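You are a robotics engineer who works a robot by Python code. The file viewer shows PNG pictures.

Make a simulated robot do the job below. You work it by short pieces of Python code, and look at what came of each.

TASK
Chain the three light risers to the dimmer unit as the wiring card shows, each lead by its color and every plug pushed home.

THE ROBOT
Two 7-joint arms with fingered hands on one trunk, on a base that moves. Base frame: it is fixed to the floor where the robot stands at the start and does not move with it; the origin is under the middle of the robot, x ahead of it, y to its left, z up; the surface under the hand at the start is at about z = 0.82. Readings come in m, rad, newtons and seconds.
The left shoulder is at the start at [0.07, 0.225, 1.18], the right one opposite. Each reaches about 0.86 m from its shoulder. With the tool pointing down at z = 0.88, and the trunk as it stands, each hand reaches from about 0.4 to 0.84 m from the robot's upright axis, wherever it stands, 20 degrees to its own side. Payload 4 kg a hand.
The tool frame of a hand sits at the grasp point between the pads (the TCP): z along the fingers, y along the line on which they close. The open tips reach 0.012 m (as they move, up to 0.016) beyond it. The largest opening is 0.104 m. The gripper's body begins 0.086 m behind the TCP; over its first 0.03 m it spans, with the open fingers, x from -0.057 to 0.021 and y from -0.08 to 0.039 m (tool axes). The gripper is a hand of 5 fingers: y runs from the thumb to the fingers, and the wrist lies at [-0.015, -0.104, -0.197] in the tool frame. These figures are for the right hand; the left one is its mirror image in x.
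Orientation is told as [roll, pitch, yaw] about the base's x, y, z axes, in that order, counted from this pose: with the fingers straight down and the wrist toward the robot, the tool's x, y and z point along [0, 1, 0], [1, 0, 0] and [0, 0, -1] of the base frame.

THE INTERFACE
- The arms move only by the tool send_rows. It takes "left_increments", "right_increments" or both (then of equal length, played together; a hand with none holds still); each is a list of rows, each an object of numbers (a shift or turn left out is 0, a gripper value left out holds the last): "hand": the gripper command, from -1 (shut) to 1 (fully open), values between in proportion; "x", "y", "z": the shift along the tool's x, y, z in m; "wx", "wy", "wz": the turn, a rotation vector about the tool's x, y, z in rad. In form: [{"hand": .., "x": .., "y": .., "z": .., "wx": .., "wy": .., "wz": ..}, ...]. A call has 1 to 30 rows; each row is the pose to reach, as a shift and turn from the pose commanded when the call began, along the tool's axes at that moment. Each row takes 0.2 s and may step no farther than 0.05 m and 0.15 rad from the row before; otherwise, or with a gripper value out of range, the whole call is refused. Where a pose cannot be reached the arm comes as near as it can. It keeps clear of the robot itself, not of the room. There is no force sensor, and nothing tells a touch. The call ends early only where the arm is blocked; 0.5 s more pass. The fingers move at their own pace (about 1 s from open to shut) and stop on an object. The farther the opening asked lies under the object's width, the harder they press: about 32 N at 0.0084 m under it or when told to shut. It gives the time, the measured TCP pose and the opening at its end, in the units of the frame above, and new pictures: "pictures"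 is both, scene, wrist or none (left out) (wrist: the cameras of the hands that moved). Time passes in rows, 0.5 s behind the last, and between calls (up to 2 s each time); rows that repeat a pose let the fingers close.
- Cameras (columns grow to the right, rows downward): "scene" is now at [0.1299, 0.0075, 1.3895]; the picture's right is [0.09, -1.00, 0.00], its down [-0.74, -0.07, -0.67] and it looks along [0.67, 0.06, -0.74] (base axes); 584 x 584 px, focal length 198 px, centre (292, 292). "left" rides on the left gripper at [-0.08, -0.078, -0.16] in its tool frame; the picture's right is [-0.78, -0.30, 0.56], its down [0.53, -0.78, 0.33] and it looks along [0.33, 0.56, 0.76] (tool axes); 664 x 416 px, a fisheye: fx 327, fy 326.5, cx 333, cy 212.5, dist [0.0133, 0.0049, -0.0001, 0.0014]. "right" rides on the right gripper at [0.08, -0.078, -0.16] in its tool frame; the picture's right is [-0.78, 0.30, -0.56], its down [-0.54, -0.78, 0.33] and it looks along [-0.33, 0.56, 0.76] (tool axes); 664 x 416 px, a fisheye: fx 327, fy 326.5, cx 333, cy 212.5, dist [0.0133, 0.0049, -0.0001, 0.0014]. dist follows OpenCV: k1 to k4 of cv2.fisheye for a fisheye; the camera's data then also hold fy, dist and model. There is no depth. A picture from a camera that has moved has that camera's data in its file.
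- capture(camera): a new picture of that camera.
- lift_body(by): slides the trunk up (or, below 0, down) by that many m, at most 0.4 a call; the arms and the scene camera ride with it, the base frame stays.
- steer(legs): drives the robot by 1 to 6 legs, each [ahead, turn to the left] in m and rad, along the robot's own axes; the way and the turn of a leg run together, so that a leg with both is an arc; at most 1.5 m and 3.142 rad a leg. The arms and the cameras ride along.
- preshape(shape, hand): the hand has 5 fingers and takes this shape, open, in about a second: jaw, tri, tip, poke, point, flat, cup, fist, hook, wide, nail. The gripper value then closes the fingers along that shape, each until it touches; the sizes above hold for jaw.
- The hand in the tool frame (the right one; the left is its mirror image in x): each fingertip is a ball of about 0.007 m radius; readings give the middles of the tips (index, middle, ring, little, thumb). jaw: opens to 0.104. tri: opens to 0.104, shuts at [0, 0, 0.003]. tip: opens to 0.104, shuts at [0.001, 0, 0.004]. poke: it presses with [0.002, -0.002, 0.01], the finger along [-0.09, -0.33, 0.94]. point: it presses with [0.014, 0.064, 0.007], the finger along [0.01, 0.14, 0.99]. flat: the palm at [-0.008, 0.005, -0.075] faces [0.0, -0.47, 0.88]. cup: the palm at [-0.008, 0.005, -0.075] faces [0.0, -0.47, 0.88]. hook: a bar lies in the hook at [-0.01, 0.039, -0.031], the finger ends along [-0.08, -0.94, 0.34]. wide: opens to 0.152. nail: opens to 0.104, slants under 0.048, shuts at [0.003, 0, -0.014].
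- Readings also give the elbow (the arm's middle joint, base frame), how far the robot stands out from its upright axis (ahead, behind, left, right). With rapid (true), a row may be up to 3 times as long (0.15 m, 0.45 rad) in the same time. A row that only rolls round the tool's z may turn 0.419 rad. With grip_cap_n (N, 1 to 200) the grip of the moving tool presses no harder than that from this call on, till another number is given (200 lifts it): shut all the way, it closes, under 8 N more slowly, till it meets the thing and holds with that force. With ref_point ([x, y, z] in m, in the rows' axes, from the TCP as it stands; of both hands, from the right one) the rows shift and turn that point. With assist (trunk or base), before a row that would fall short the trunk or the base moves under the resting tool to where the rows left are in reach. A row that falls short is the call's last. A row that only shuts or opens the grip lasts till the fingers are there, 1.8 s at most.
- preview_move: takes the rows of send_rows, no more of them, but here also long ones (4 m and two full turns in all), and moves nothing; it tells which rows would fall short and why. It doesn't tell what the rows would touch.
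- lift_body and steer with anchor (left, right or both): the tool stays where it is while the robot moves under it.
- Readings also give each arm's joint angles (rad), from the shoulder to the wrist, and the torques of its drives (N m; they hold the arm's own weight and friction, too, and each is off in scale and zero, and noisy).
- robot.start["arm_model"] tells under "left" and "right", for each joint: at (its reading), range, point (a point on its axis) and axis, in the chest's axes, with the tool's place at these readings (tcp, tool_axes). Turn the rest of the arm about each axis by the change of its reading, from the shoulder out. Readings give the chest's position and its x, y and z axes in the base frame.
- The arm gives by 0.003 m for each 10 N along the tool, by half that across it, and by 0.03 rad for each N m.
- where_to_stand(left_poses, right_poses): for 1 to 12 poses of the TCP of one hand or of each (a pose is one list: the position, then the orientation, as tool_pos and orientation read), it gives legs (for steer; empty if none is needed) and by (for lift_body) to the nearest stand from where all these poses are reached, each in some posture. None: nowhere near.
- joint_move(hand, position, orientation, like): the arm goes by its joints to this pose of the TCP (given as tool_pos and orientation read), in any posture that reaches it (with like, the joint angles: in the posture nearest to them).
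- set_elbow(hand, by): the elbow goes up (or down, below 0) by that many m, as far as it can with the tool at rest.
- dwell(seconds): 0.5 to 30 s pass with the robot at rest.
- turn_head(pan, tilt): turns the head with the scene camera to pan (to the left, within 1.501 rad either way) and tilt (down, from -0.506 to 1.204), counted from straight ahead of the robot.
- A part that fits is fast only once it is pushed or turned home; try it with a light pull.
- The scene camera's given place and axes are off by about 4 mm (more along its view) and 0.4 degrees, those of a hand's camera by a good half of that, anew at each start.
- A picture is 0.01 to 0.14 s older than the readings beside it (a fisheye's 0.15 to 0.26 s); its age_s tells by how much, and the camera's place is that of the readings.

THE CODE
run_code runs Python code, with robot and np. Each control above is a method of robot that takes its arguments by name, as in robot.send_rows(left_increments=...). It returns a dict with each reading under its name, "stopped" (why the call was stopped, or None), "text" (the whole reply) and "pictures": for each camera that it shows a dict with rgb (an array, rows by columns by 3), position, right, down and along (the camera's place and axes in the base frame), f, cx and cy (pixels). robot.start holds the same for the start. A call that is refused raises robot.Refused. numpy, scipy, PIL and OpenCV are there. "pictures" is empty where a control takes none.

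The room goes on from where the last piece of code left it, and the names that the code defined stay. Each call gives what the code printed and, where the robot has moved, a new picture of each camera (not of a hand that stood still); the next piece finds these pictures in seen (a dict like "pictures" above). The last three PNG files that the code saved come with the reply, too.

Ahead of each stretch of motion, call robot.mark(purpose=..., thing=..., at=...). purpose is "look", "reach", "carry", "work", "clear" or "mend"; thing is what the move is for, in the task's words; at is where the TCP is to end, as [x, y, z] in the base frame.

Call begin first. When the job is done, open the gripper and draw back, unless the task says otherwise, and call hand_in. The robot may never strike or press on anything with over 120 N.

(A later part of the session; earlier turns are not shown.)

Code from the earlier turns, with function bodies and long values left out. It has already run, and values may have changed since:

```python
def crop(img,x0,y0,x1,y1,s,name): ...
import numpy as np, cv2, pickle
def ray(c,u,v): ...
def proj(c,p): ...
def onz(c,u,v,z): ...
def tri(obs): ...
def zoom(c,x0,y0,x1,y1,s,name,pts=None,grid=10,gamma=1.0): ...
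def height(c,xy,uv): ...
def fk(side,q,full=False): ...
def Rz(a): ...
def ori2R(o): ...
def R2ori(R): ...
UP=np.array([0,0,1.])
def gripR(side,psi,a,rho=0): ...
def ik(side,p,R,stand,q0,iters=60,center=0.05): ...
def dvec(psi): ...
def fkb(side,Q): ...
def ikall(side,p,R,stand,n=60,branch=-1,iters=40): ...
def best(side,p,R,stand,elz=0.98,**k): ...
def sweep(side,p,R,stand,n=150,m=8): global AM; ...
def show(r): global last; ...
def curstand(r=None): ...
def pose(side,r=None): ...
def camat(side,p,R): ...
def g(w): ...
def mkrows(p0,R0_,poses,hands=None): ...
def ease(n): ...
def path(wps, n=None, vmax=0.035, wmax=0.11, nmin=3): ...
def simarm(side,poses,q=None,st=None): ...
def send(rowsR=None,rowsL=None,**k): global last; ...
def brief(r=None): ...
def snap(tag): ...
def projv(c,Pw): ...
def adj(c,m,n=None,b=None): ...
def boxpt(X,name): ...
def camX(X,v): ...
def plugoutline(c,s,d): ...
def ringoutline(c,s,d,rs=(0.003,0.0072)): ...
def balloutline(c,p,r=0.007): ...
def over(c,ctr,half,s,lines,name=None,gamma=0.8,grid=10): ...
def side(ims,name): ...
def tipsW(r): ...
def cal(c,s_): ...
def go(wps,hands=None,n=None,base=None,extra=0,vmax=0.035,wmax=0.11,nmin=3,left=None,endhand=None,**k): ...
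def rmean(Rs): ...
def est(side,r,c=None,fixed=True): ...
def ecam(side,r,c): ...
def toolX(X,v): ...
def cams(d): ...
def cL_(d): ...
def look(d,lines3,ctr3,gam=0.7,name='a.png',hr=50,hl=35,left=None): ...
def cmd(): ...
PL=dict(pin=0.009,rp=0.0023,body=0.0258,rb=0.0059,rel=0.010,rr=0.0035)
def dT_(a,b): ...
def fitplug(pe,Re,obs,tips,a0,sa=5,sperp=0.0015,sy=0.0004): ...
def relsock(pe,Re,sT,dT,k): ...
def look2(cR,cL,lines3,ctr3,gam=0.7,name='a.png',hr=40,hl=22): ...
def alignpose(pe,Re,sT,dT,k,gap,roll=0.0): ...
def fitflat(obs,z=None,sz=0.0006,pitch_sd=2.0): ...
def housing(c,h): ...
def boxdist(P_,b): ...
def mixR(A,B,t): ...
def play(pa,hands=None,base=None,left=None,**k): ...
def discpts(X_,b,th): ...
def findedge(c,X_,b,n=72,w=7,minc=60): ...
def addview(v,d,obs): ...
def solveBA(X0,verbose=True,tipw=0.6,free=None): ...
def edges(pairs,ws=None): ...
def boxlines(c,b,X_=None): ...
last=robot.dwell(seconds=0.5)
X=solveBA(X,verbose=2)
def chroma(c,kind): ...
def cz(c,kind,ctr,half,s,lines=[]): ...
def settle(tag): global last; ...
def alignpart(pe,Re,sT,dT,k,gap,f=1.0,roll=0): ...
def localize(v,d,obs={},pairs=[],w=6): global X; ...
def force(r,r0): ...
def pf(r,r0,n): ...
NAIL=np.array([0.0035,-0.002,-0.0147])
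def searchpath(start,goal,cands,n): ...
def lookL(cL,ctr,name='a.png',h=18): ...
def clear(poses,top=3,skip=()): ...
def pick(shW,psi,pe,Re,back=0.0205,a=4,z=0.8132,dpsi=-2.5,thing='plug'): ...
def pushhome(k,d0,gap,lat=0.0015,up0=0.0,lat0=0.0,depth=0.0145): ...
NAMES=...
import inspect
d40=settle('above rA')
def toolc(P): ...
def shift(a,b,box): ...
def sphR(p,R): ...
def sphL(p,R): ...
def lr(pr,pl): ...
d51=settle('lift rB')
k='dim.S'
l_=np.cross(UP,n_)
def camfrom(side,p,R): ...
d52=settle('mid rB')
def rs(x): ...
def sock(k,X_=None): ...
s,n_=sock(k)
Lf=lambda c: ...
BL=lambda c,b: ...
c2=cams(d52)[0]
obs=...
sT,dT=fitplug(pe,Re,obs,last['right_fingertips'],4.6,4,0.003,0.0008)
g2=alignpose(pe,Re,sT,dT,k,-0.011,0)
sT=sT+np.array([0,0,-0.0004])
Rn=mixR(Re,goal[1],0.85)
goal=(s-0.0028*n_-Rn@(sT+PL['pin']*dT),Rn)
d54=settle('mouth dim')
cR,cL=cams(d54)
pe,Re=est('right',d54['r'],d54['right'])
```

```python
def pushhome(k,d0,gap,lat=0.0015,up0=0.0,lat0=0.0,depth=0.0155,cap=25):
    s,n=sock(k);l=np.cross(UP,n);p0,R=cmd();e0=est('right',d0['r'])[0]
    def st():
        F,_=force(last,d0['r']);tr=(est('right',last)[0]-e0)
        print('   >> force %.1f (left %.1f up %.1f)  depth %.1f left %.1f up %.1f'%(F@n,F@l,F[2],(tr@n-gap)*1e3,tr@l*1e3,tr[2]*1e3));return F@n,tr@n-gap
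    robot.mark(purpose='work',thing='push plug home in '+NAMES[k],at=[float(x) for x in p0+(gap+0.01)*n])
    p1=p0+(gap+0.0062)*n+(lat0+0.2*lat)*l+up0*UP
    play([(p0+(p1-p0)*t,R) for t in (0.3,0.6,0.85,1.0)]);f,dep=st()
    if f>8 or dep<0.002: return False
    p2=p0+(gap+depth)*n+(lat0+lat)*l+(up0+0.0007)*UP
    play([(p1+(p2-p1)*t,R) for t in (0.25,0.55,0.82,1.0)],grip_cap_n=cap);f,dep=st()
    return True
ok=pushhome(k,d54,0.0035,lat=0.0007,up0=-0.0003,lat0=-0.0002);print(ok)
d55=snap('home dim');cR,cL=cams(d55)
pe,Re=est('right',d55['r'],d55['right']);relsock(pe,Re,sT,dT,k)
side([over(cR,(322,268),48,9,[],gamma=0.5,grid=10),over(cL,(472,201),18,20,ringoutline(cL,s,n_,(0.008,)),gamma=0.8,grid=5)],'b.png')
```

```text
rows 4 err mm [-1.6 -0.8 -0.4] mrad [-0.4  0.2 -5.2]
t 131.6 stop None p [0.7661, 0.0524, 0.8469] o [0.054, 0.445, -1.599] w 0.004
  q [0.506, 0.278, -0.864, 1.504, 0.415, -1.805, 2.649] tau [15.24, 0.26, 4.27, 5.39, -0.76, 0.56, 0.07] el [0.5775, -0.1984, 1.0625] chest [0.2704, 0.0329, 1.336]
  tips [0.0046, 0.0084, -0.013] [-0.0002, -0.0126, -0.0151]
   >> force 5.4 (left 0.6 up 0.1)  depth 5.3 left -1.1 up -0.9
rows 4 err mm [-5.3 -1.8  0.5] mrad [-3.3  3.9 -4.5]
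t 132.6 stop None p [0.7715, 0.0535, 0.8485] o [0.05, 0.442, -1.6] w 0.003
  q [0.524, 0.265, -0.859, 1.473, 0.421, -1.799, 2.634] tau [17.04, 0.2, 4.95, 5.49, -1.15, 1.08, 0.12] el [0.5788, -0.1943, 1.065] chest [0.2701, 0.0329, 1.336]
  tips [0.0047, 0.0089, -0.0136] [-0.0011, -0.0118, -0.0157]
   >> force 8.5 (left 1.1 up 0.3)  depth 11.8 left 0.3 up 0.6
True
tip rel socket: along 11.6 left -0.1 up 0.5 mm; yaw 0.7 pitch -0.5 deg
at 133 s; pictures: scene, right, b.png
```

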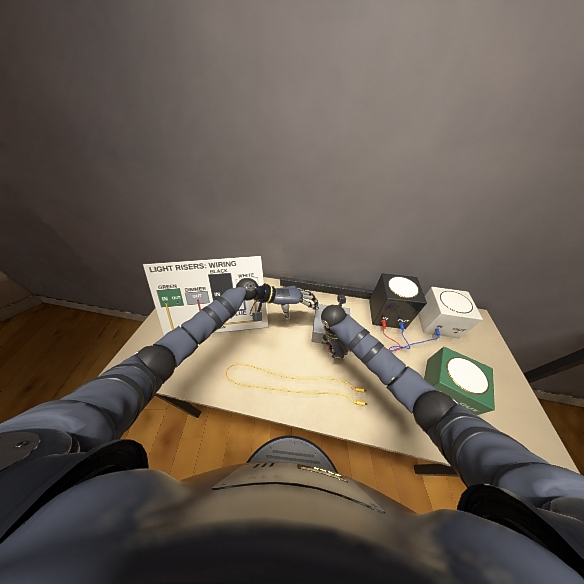

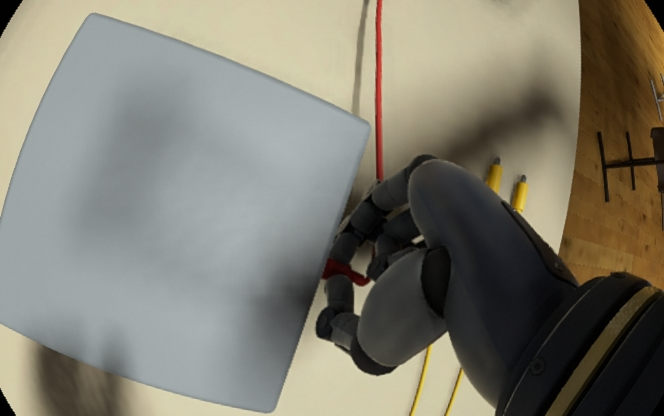

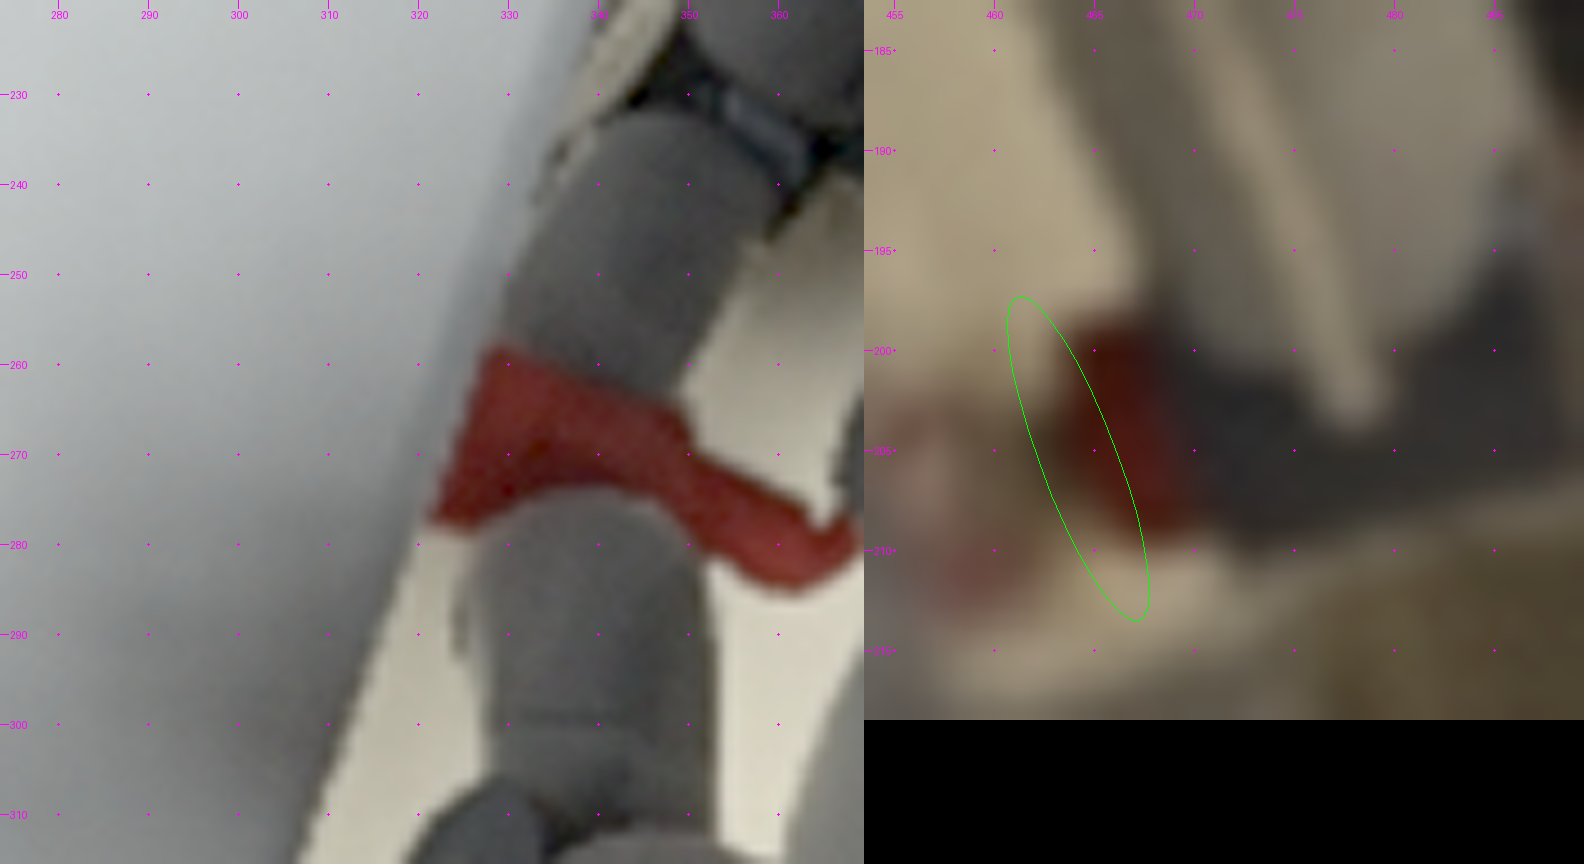

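```python
d56=snap('home dim 2')
for nm,box in (('dim bl corner',(325,295,385,330)),('dim tl',(305,255,335,295)),('dim bfl',(468,270,498,300)),('black',(250,100,300,150)),('yellow',(565,85,620,125))):
    try: print(nm,shift(d54['left'],d56['left'],box))
    except Exception as e: print(nm,'fail')
side([over(d54['left'],(470,215),75,5,BL(cL,'dim'),gamma=0.8),over(d56['left'],(470,215),75,5,BL(cL,'dim'),gamma=0.8)],'a.png')
side([over(d54['left'],(468,203),18,20,ringoutline(cL,s,n_,(0.008,)),gamma=0.7,grid=5),over(d56['left'],(468,203),18,20,ringoutline(cL,s,n_,(0.008,)),gamma=0.7,grid=5)],'b.png')
```

```text
dim bl corner (0.995, array([0.17, 0.71], dtype=float32))
dim tl (0.981, array([0.26, 1.11], dtype=float32))
dim bfl (0.994, array([-0.7 ,  1.06], dtype=float32))
black (0.999, array([-0.06,  1.01], dtype=float32))
yellow (0.991, array([-0.95,  0.67], dtype=float32))
at 133 s; pictures: a.png, b.png
```

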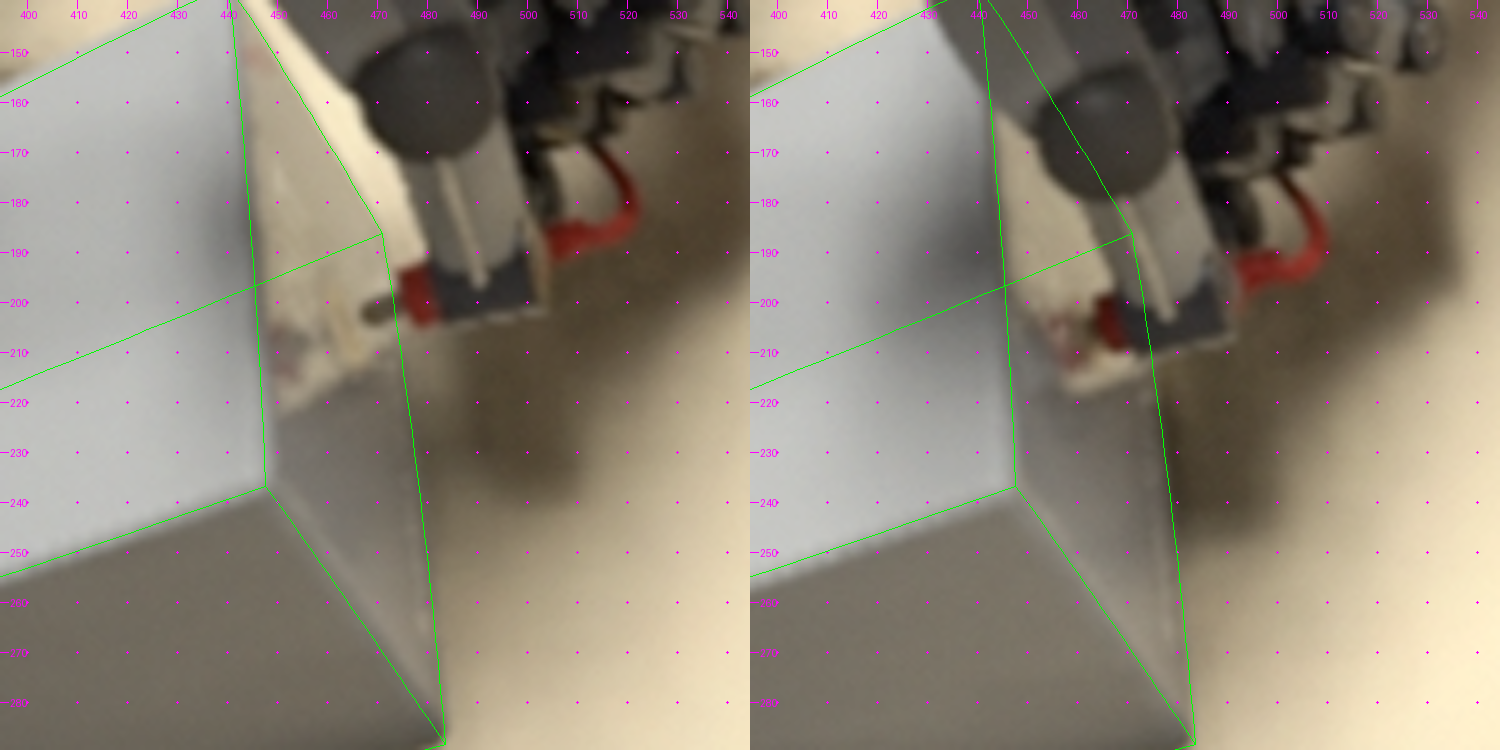

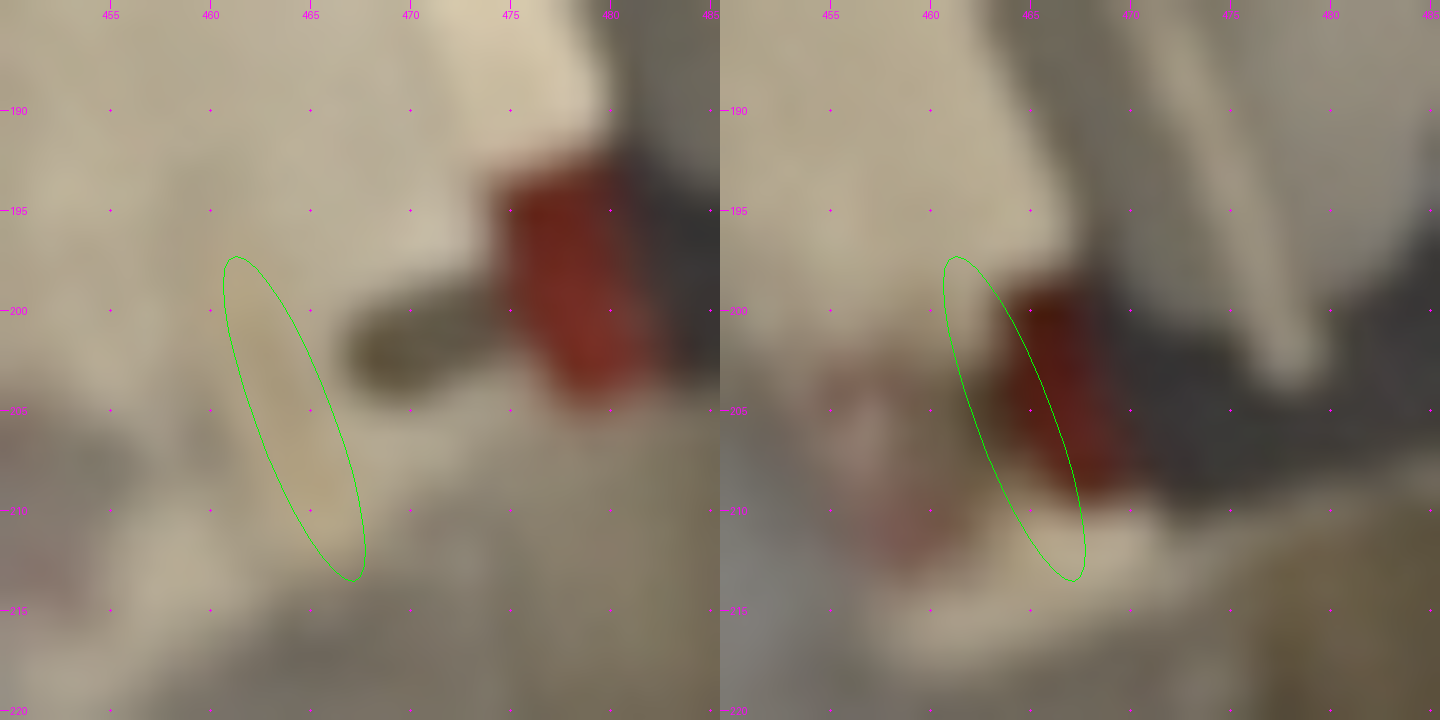

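```python
p0,R=cmd()
p1=p0+0.003*n_
play([(p0+0.55*(p1-p0),R),(p1,R)])
pf(last,d54['r'],n_)
d57=snap('home dim 3');cR,cL=cams(d57)
pe,Re=est('right',d57['r'],d57['right']);relsock(pe,Re,sT,dT,k)
for nm,box in (('dim tl',(305,255,335,295)),('dim bfl',(468,270,498,300)),('black',(250,100,300,150))): print(nm,shift(d54['left'],d57['left'],box))
side([over(d56['left'],(468,203),18,20,[],gamma=0.7,grid=5),over(d57['left'],(468,203),18,20,[],gamma=0.7,grid=5)],'b.png')
```

```text
rows 2 err mm [-6.9 -1.   0.1] mrad [-3.3  4.8 -4.1]
t 133.3 stop None p [0.7729, 0.0548, 0.8481] o [0.049, 0.442, -1.6] w 0.0033
  q [0.527, 0.264, -0.857, 1.464, 0.422, -1.798, 2.628] tau [18.06, 0.88, 5.3, 4.95, -1.79, 1.67, 0.17] el [0.5814, -0.1948, 1.0669] chest [0.2709, 0.0335, 1.3372]
  tips [0.0047, 0.0089, -0.0136] [-0.0011, -0.0118, -0.0157]
hand pushes: along 12.8 left 1.0 up -2.1 N [-1.1  1.2  0.5  1.   0.5  0.3  1.5]
tip rel socket: along 12.7 left 0.2 up -0.1 mm; yaw 0.7 pitch -0.6 deg
dim tl (0.991, array([-0.02,  0.83], dtype=float32))
dim bfl (0.996, array([-0.8 ,  1.03], dtype=float32))
black (0.996, array([-0.25,  0.95], dtype=float32))
at 133 s; pictures: scene, b.png
```

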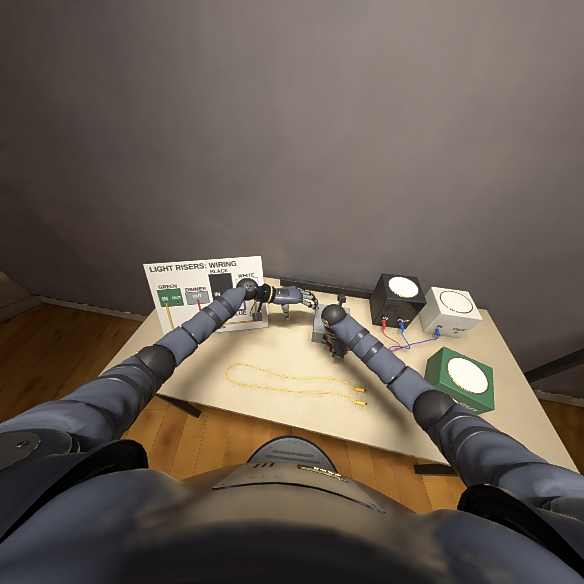

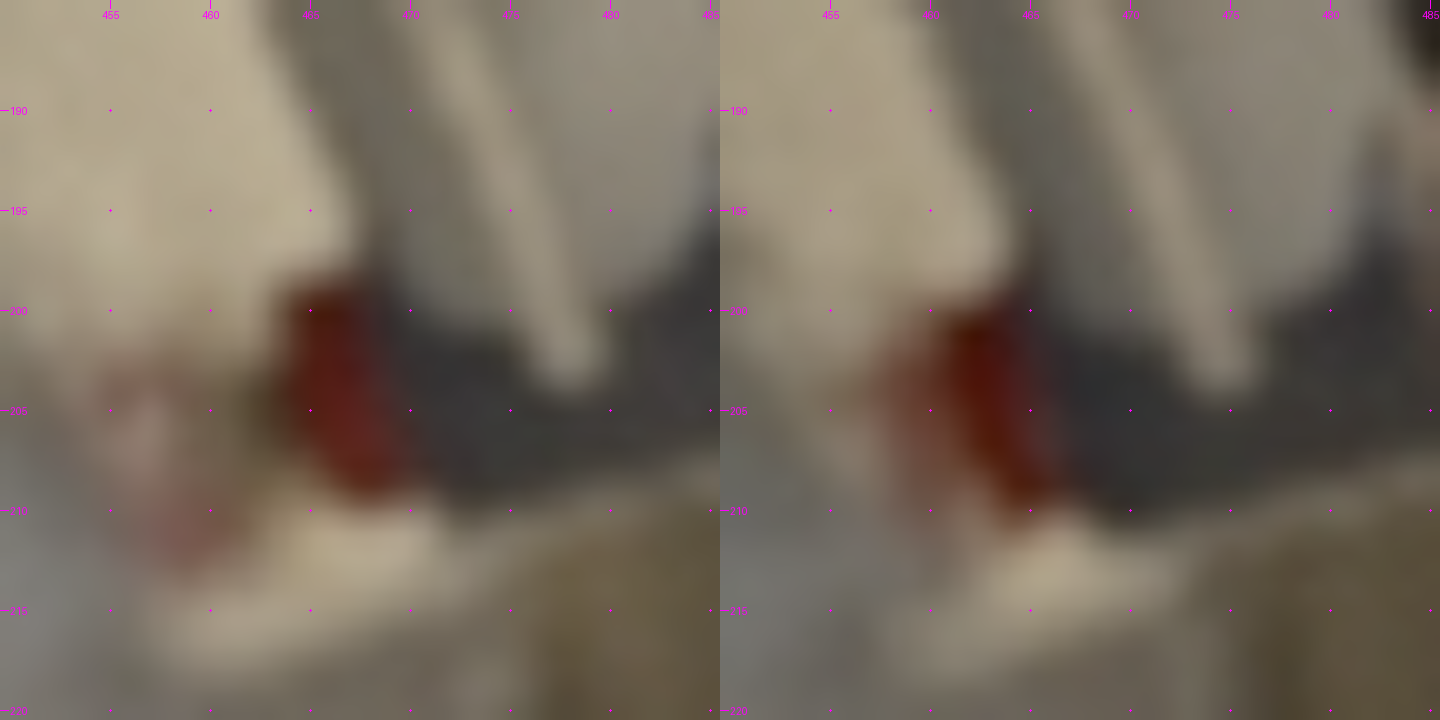

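```python
p0,R=cmd()
p1=p0-0.0103*n_-0.0007*l_-0.0004*UP
robot.mark(purpose='work',thing='light pull on red plug in dimmer OUT',at=[float(x) for x in p1])
play([(p0+(p1-p0)*t,R) for t in (0.4,0.8,1.0)])
pf(last,d54['r'],n_)
d58=snap('pull dim');cR,cL=cams(d58)
pe,Re=est('right',d58['r'],d58['right']);relsock(pe,Re,sT,dT,k)
side([over(d57['left'],(468,203),18,20,[],gamma=0.7,grid=5),over(d58['left'],(468,203),18,20,[],gamma=0.7,grid=5)],'b.png')
```

```text
rows 3 err mm [1.6 1.3 0.8] mrad [ 0.5 -3.4 -4. ]
t 134.1 stop None p [0.7713, 0.0547, 0.8484] o [0.058, 0.446, -1.596] w 0.0032
  q [0.515, 0.271, -0.857, 1.491, 0.414, -1.801, 2.637] tau [11.17, 0.73, 2.61, 5.24, 0.36, -0.76, -0.08] el [0.5781, -0.1937, 1.0615] chest [0.2718, 0.034, 1.3374]
  tips [0.0047, 0.0089, -0.0136] [0.0, -0.0122, -0.0154]
hand pushes: along -2.7 left -0.8 up 0.4 N [-0.4  0.2 -0.2  0.4  0.1  0.1  0.8]
tip rel socket: along 10.5 left 0.5 up 1.0 mm; yaw 0.7 pitch -0.1 deg
at 134 s; pictures: scene, b.png
```

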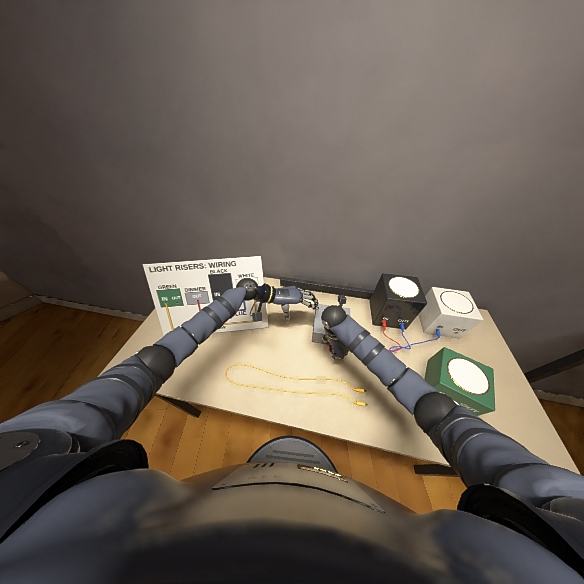

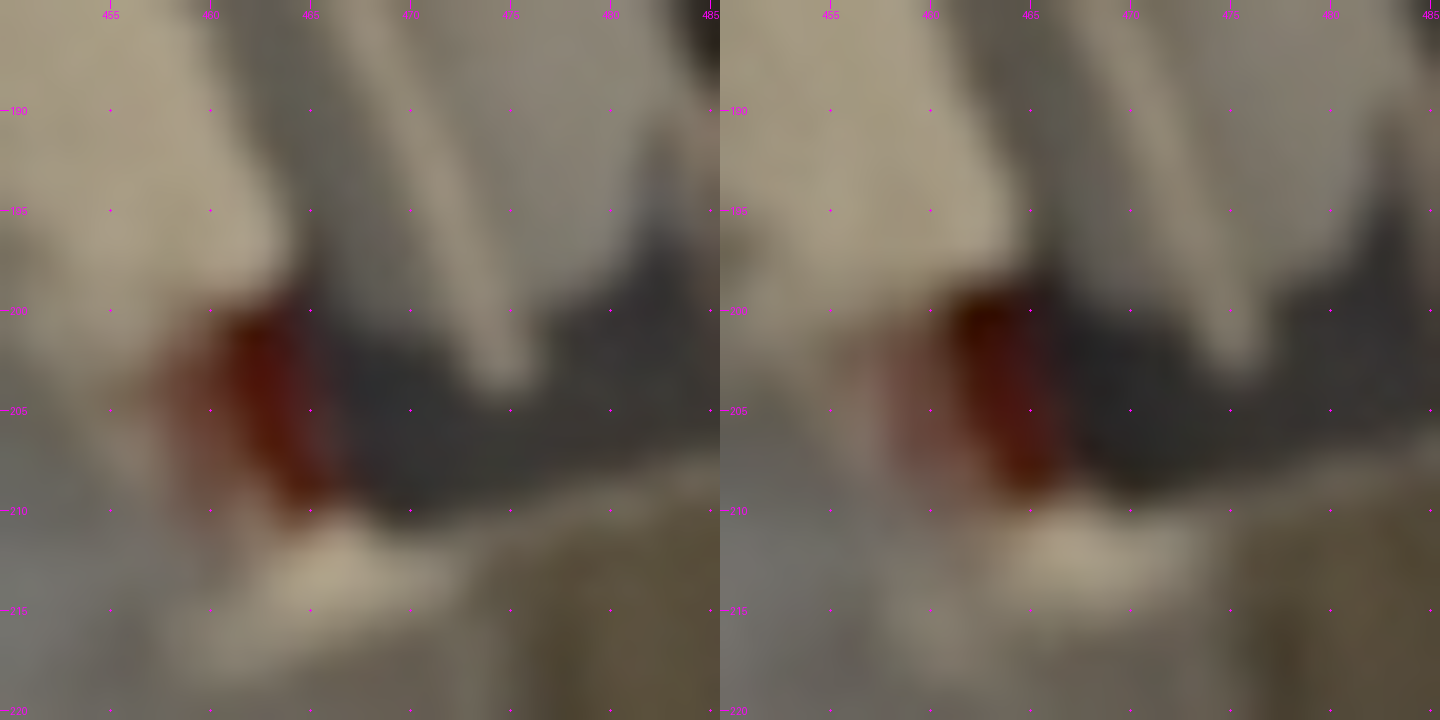

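```python
c51=cams(d51)[0];c52=cams(d52)[0];cl52=cams(d52)[1];c54=cams(d54)[0]
side([over(c51,(40,238),58,7,[],gamma=1.0,grid=10),over(cl52,(592,105),29,14,[],gamma=1.0,grid=5)],'a.png')
side([over(c52,(392,385),32,12,[],gamma=1.0,grid=5),over(c54,(500,180),36,11,[],gamma=0.8,grid=5)],'b.png')
cS=robot.capture(camera='scene')['pictures']['scene']
zoom(cS,210,290,520,440,5,'c.png',gamma=0.9)
```

```text
at 134 s; pictures: a.png, b.png, c.png
```

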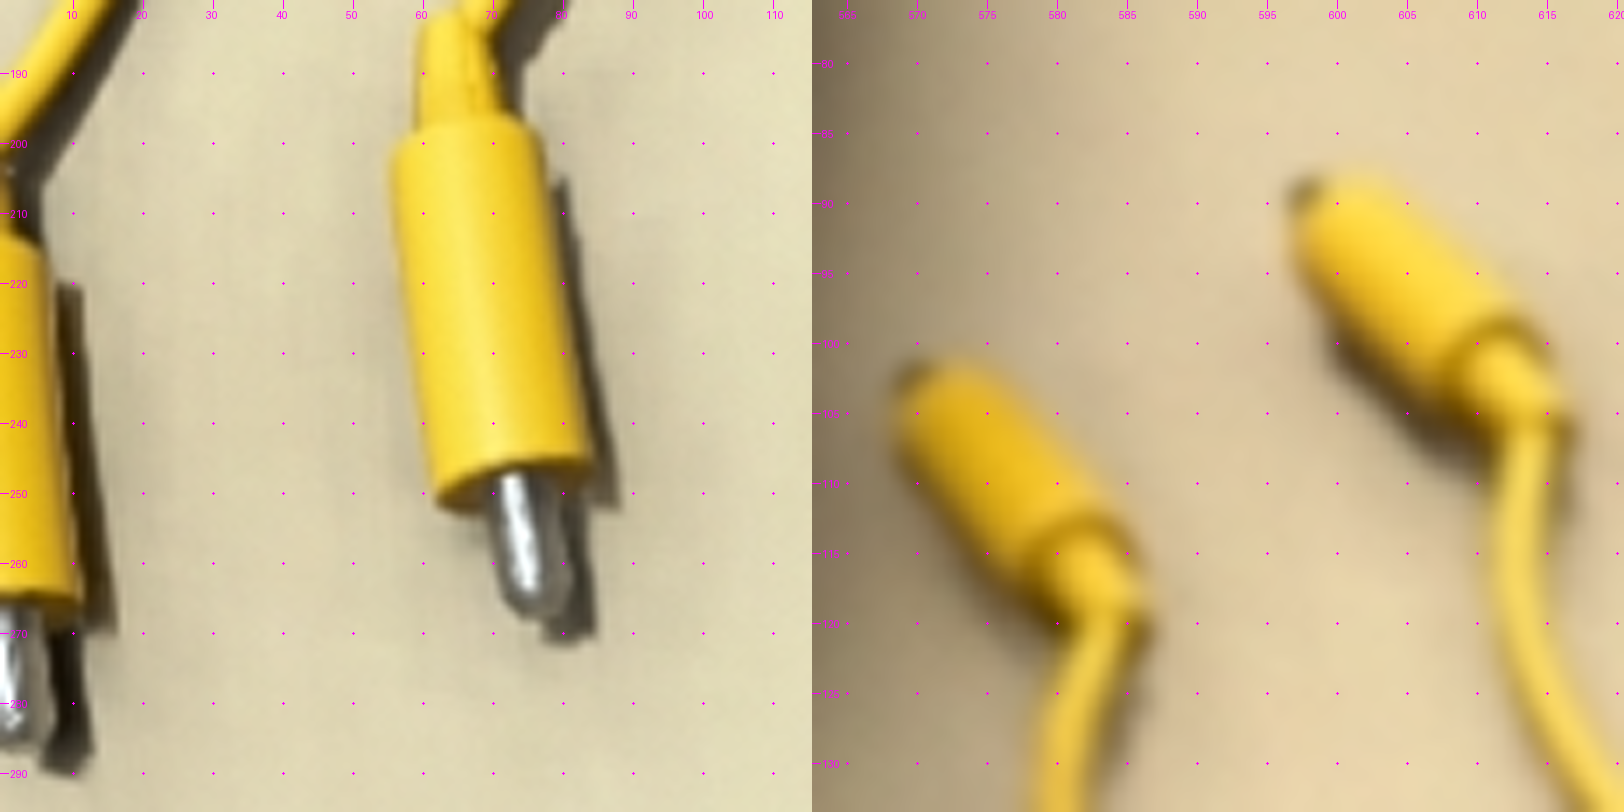

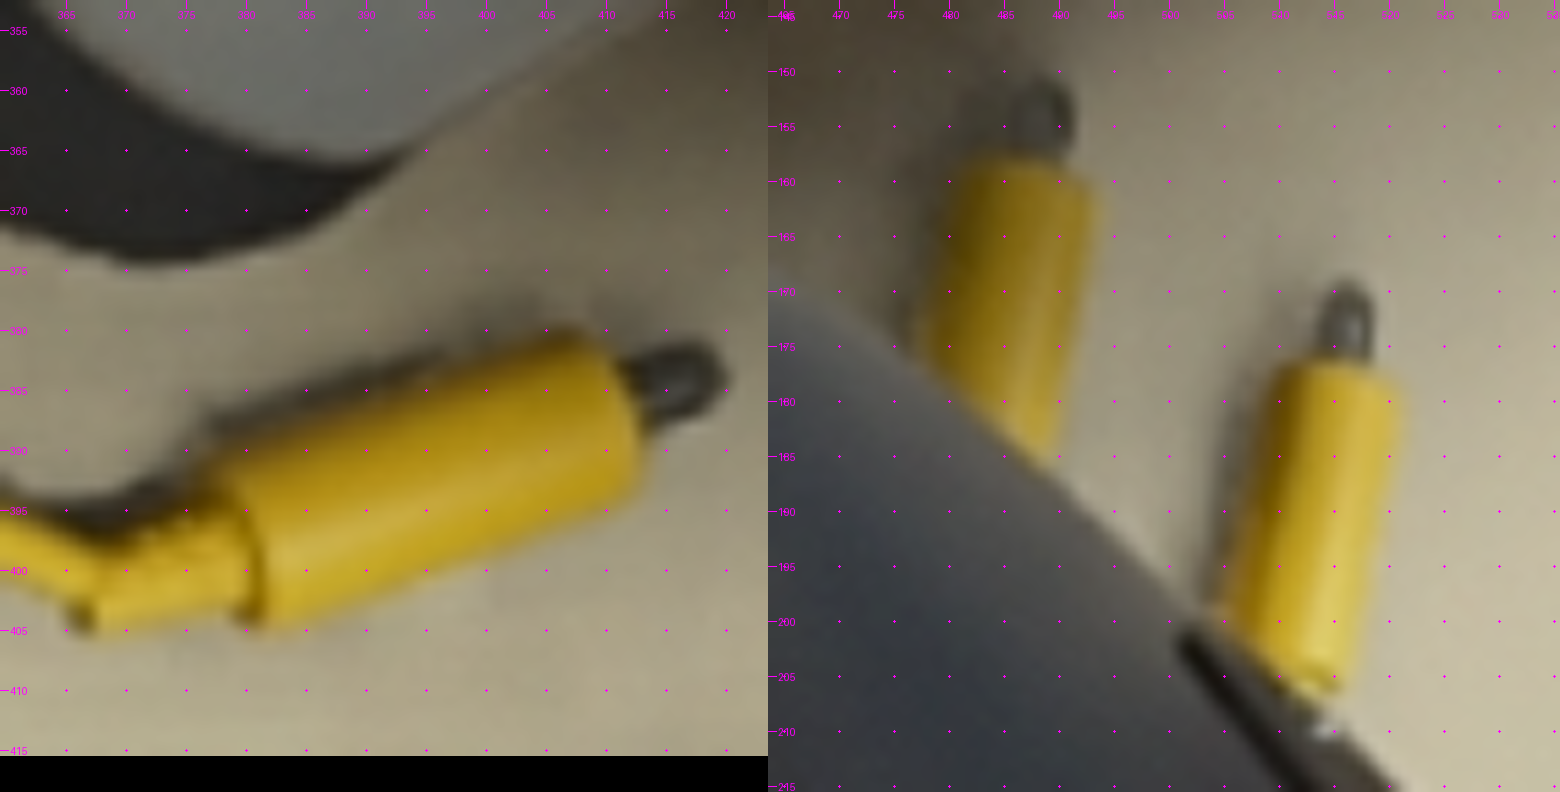

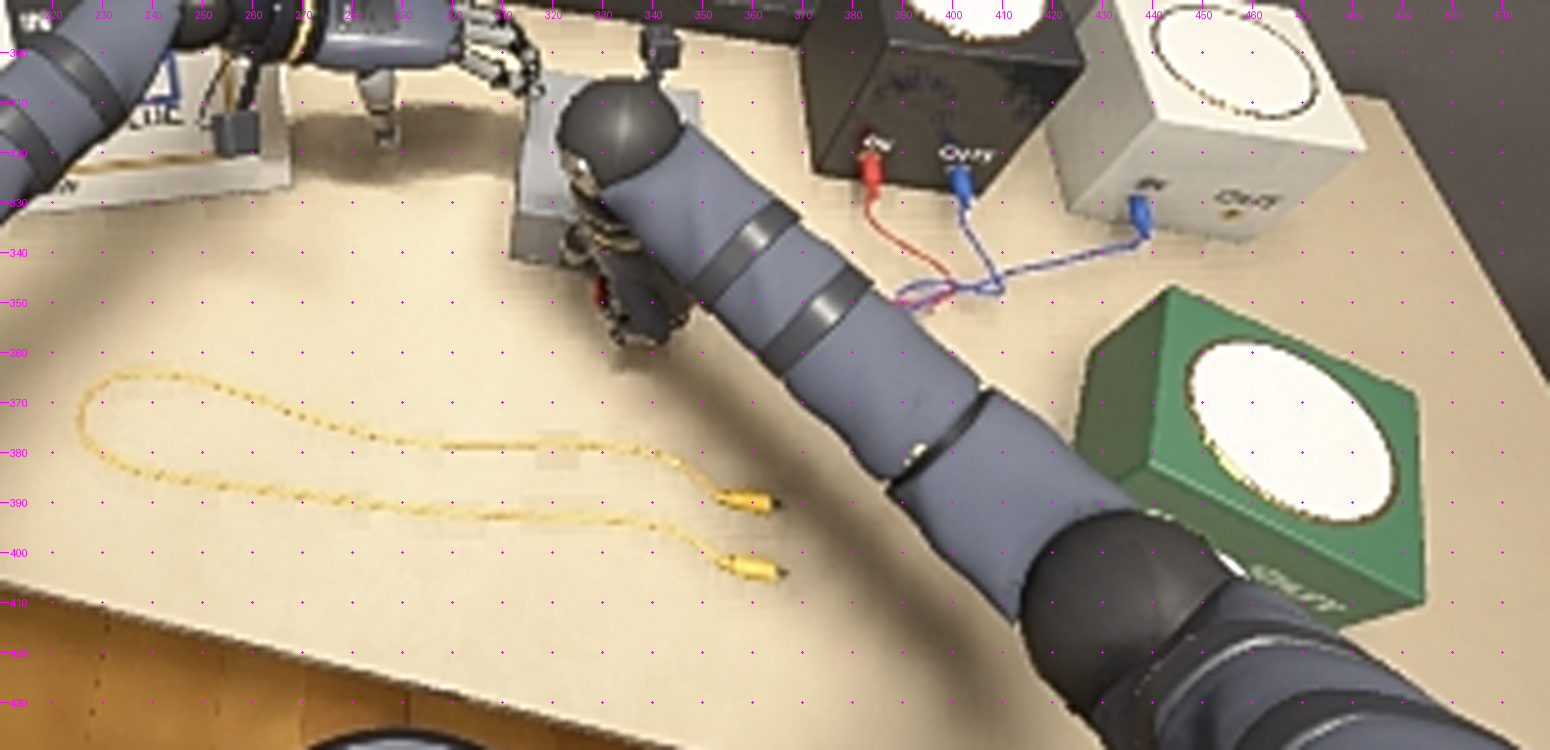

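```python
sh1,psi1,d1=fitflat([(c51,'tip',(76,267.5),1),(c51,'front',(73,249.3),1),(c51,'rear',(66.5,199.5),1),(c52,'tip',(420,383.7),1),(c52,'front',(409,387),1),(c52,'rear',(378,398.5),1),(c54,'tip',(489,150.5),1),(cl52,'rear',(581,116),1)])
sh2,psi2,d2=fitflat([(c54,'tip',(516.3,169.2),1),(c54,'front',(515,179),1),(c54,'rear',(510.3,206),1.5),(cl52,'rear',(611.2,102),1),(cl52,'front',(601,91.5),1.5),(c51,'tip',(1.5,286),1.5)])
sTn,dTn=np.array([0.0234,-0.0038,-0.0105]),dT_(np.radians(4.7),np.radians(-4))
def pickpose(sh,psi,a=4):
    Rg=gripR('right',psi-2.5,a);pg=sh-0.0205*dvec(psi)-Rg@NAIL;pg[2]=0.8132;return pg,Rg
Y1=pickpose(sh1,psi1);Y2=pickpose(sh2,psi2)
st=curstand();print(st)
def show(nm,P,br):
    Q,m,el=ikall('right',*P,st,n=200,branch=br)
    if len(Q)==0: print(nm,br,'none');return
    ok=m>0.08;Q,m,el=Q[ok],m[ok],el[ok]
    o=np.argsort(el[:,2]);print(nm,br,len(Q))
    for i in o[np.linspace(0,len(o)-1,min(5,len(o))).astype(int)]: print('    ',np.round(Q[i],2),round(m[i],2),np.round(el[i],2))
for br in (-1,1):
    show('y1',Y1,br);show('y2',Y2,br)
for kk in ('wht.O','grn.I'):
    for roll in (0,15,30):
        Rb=gripR('right',0,4);P=alignpose(Y1[0],Rb,sTn,dTn,kk,-0.011,roll)
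        print(kk,roll,clear([P,alignpose(Y1[0],Rb,sTn,dTn,kk,0.02,roll)],3))
        show(kk+str(roll),P,1)
```

```text
shoulder [ 0.6639 -0.0942  0.8271] yaw,pitch [-80.5945  -1.0429] res [ 0.1 -1.  -0.1 -0.8  0.   0.2 -0.  -0.2  1.2  0.2  2.  -0.8  0.2  0.8
  0.5 -0.3 -1.6 -0.5]
shoulder [ 0.6238 -0.1016  0.8278] yaw,pitch [-79.7922  -0.6434] res [ 0.7  0.5  0.5 -0.6  0.1 -1.2  0.1 -0.4  0.3  0.4  0.4 -0.9 -0.7 -0.3]
(0.2718, 0.034, np.float64(0.24876229775148118), 1.3374)
y1 -1 38
     [ 0.44  0.47 -0.87  1.44  1.07 -1.92 -2.28] 0.09 [ 0.56 -0.26  1.07]
     [ 0.53  0.53 -1.03  1.44  1.2  -1.82 -2.23] 0.19 [ 0.58 -0.28  1.09]
     [ 0.69  0.59 -1.3   1.44  1.38 -1.67 -2.19] 0.34 [ 0.62 -0.28  1.12]
     [ 0.95  0.6  -1.7   1.44  1.62 -1.44 -2.17] 0.56 [ 0.66 -0.28  1.17]
     [ 1.29  0.47 -2.27  1.44  2.03 -1.11 -2.26] 0.29 [ 0.71 -0.23  1.24]
y2 -1 34
     [ 0.38  0.54 -0.92  1.58  1.1  -1.88 -2.2 ] 0.13 [ 0.55 -0.29  1.07]
     [ 0.65  0.65 -1.35  1.58  1.37 -1.62 -2.11] 0.38 [ 0.61 -0.3   1.12]
     [ 0.86  0.66 -1.64  1.58  1.53 -1.45 -2.08] 0.56 [ 0.64 -0.3   1.16]
     [ 1.06  0.63 -1.94  1.58  1.7  -1.27 -2.09] 0.62 [ 0.67 -0.28  1.2 ]
     [ 1.37  0.44 -2.44  1.58  2.07 -0.95 -2.21] 0.13 [ 0.71 -0.22  1.26]
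y1 1 50
     [ 0.43  0.46 -0.85  1.44 -2.09  1.93  0.86] 0.08 [ 0.56 -0.26  1.07]
     [ 0.58  0.55 -1.11  1.44 -1.89  1.77  0.93] 0.23 [ 0.59 -0.28  1.1 ]
     [ 0.68  0.59 -1.27  1.44 -1.78  1.68  0.95] 0.33 [ 0.61 -0.28  1.12]
     [ 0.83  0.61 -1.51  1.44 -1.64  1.55  0.97] 0.46 [ 0.64 -0.28  1.15]
     [ 1.25  0.5  -2.19  1.44 -1.18  1.16  0.91] 0.37 [ 0.7  -0.24  1.23]
y2 1 46
     [ 0.35  0.52 -0.87  1.58 -2.08  1.9   0.93] 0.1 [ 0.54 -0.29  1.07]
     [ 0.53  0.62 -1.16  1.58 -1.88  1.73  1.01] 0.28 [ 0.58 -0.3   1.1 ]
     [ 0.64  0.65 -1.33  1.58 -1.79  1.63  1.03] 0.37 [ 0.6  -0.3   1.12]
     [ 0.94  0.65 -1.77  1.58 -1.55  1.38  1.06] 0.63 [ 0.65 -0.29  1.17]
     [ 1.35  0.46 -2.41  1.58 -1.1   0.97  0.95] 0.16 [ 0.71 -0.22  1.26]
wht.O 0 [('wht', (0.0046, 'mcp')), ('wht.I', (0.0173, 'tip')), ('grn', (0.04, 'palm'))]
wht.O0 1 101
     [ 0.81  0.37  0.39  0.45  2.44  1.1  -1.65] 0.42 [ 0.65 -0.23  1.14]
     [ 0.89  0.63 -0.97  0.45 -2.67  1.13 -1.33] 0.19 [ 0.65 -0.29  1.17]
     [ 0.95  0.66 -1.23  0.45 -2.46  1.1  -1.28] 0.4 [ 0.66 -0.29  1.18]
     [ 1.03  0.67 -1.55  0.45 -2.21  1.06 -1.23] 0.42 [ 0.67 -0.29  1.2 ]
     [ 1.22  0.59 -2.48  0.45 -1.43  0.88 -1.17] 0.09 [ 0.69 -0.27  1.23]
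wht.O 15 [('wht', (0.0049, 'mcp')), ('wht.I', (0.0236, 'tip')), ('table', (0.0397, 'rng'))]
wht.O15 1 none
wht.O 30 [('wht', (0.005, 'thb')), ('table', (0.031, 'idx')), ('wht.I', (0.0325, 'tip'))]
wht.O30 1 none
grn.I 0 [('grn', (0.0046, 'mcp')), ('table', (0.0467, 'rng')), ('blk', (0.162, 'cam'))]
grn.I0 1 122
     [-0.07 -0.02  0.36  1.83  2.48  1.76 -1.49] 0.25 [ 0.39 -0.17  1.01]
     [ 0.01  0.89 -0.52  1.83 -2.75  1.9  -0.49] 0.11 [ 0.47 -0.41  1.12]
     [ 0.29  1.07 -0.95  1.83 -2.51  1.78 -0.27] 0.23 [ 0.52 -0.42  1.17]
     [ 0.73  1.14 -1.53  1.83 -2.33  1.63 -0.1 ] 0.38 [ 0.57 -0.42  1.22]
     [ 1.31  1.04 -2.27  1.83 -2.13  1.39  0.08] 0.29 [ 0.63 -0.39  1.28]
grn.I 15 [('grn', (0.0046, 'mcp')), ('table', (0.0398, 'rng')), ('blk', (0.1825, 'cam'))]
grn.I15 1 120
     [-0.06 -0.03  0.53  1.89  2.75  1.75 -1.62] 0.11 [ 0.39 -0.17  1.01]
     [ 0.    1.15 -0.63  1.89 -2.42  1.51 -0.37] 0.44 [ 0.48 -0.45  1.19]
     [ 0.44  1.28 -1.19  1.89 -2.3   1.37 -0.22] 0.56 [ 0.52 -0.45  1.24]
     [ 0.81  1.29 -1.62  1.89 -2.25  1.29 -0.15] 0.62 [ 0.55 -0.45  1.26]
     [ 1.38  1.22 -2.32  1.89 -2.16  1.12 -0.02] 0.25 [ 0.59 -0.43  1.3 ]
grn.I 30 [('grn', (0.0046, 'mcp')), ('table', (0.0311, 'idx')), ('wht', (0.2073, 'cam'))]
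grn.I30 1 109
     [ 0.18 -0.22  0.96  1.88  2.76  1.71 -2.04] 0.1 [ 0.45 -0.1   1.02]
     [-0.3   1.22 -0.33  1.88 -2.24  1.2  -0.5 ] 0.62 [ 0.45 -0.47  1.22]
     [ 0.37  1.41 -1.17  1.88 -2.15  0.99 -0.34] 0.63 [ 0.51 -0.47  1.27]
     [ 0.67  1.42 -1.5   1.88 -2.13  0.95 -0.3 ] 0.63 [ 0.52 -0.47  1.28]
     [ 1.5   1.35 -2.46  1.88 -2.09  0.8  -0.19] 0.11 [ 0.55 -0.46  1.32]
at 134 s; pictures: none, as the robot has not moved
```

```python
def tooldraw(c,d,pts):
    p,R=est('right',d['r'],d['right']);L=[]
    for P,r in pts:
        Pw=p+R@np.array(P);v=Pw-c['position'];v/=np.linalg.norm(v);a=np.cross(v,UP);a/=np.linalg.norm(a);b=np.cross(v,a);th=np.linspace(0,2*np.pi,30)
        L.append(projv(c,Pw+r*(np.outer(np.cos(th),a)+np.outer(np.sin(th),b))))
    return L
tp=d52['r']['right_fingertips']
pts=[(tp[0],0.007),(tp[4],0.007),((0.003,-0.034,-0.024),0.0075),((0.005,0.03,-0.019),0.0075)]
side([over(cl52,(487,122),45,9,tooldraw(cl52,d52,pts),gamma=0.6,grid=10),over(c52,(345,270),80,5,tooldraw(c52,d52,pts),gamma=0.6,grid=10)],'a.png')
tp=d40['r']['right_fingertips']
pts=[(tp[0],0.007),(tp[4],0.007),((0.003,-0.039,-0.024),0.0075),((0.005,0.038,-0.019),0.0075)]
cl40=cL_(d40)
side([over(cl40,(560,105),45,9,tooldraw(cl40,d40,pts),gamma=0.6,grid=10),over(cams(d40)[0],(345,270),80,5,tooldraw(cams(d40)[0],d40,pts),gamma=0.6,grid=10)],'b.png')
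```

```text
at 134 s; pictures: a.png, b.png
```

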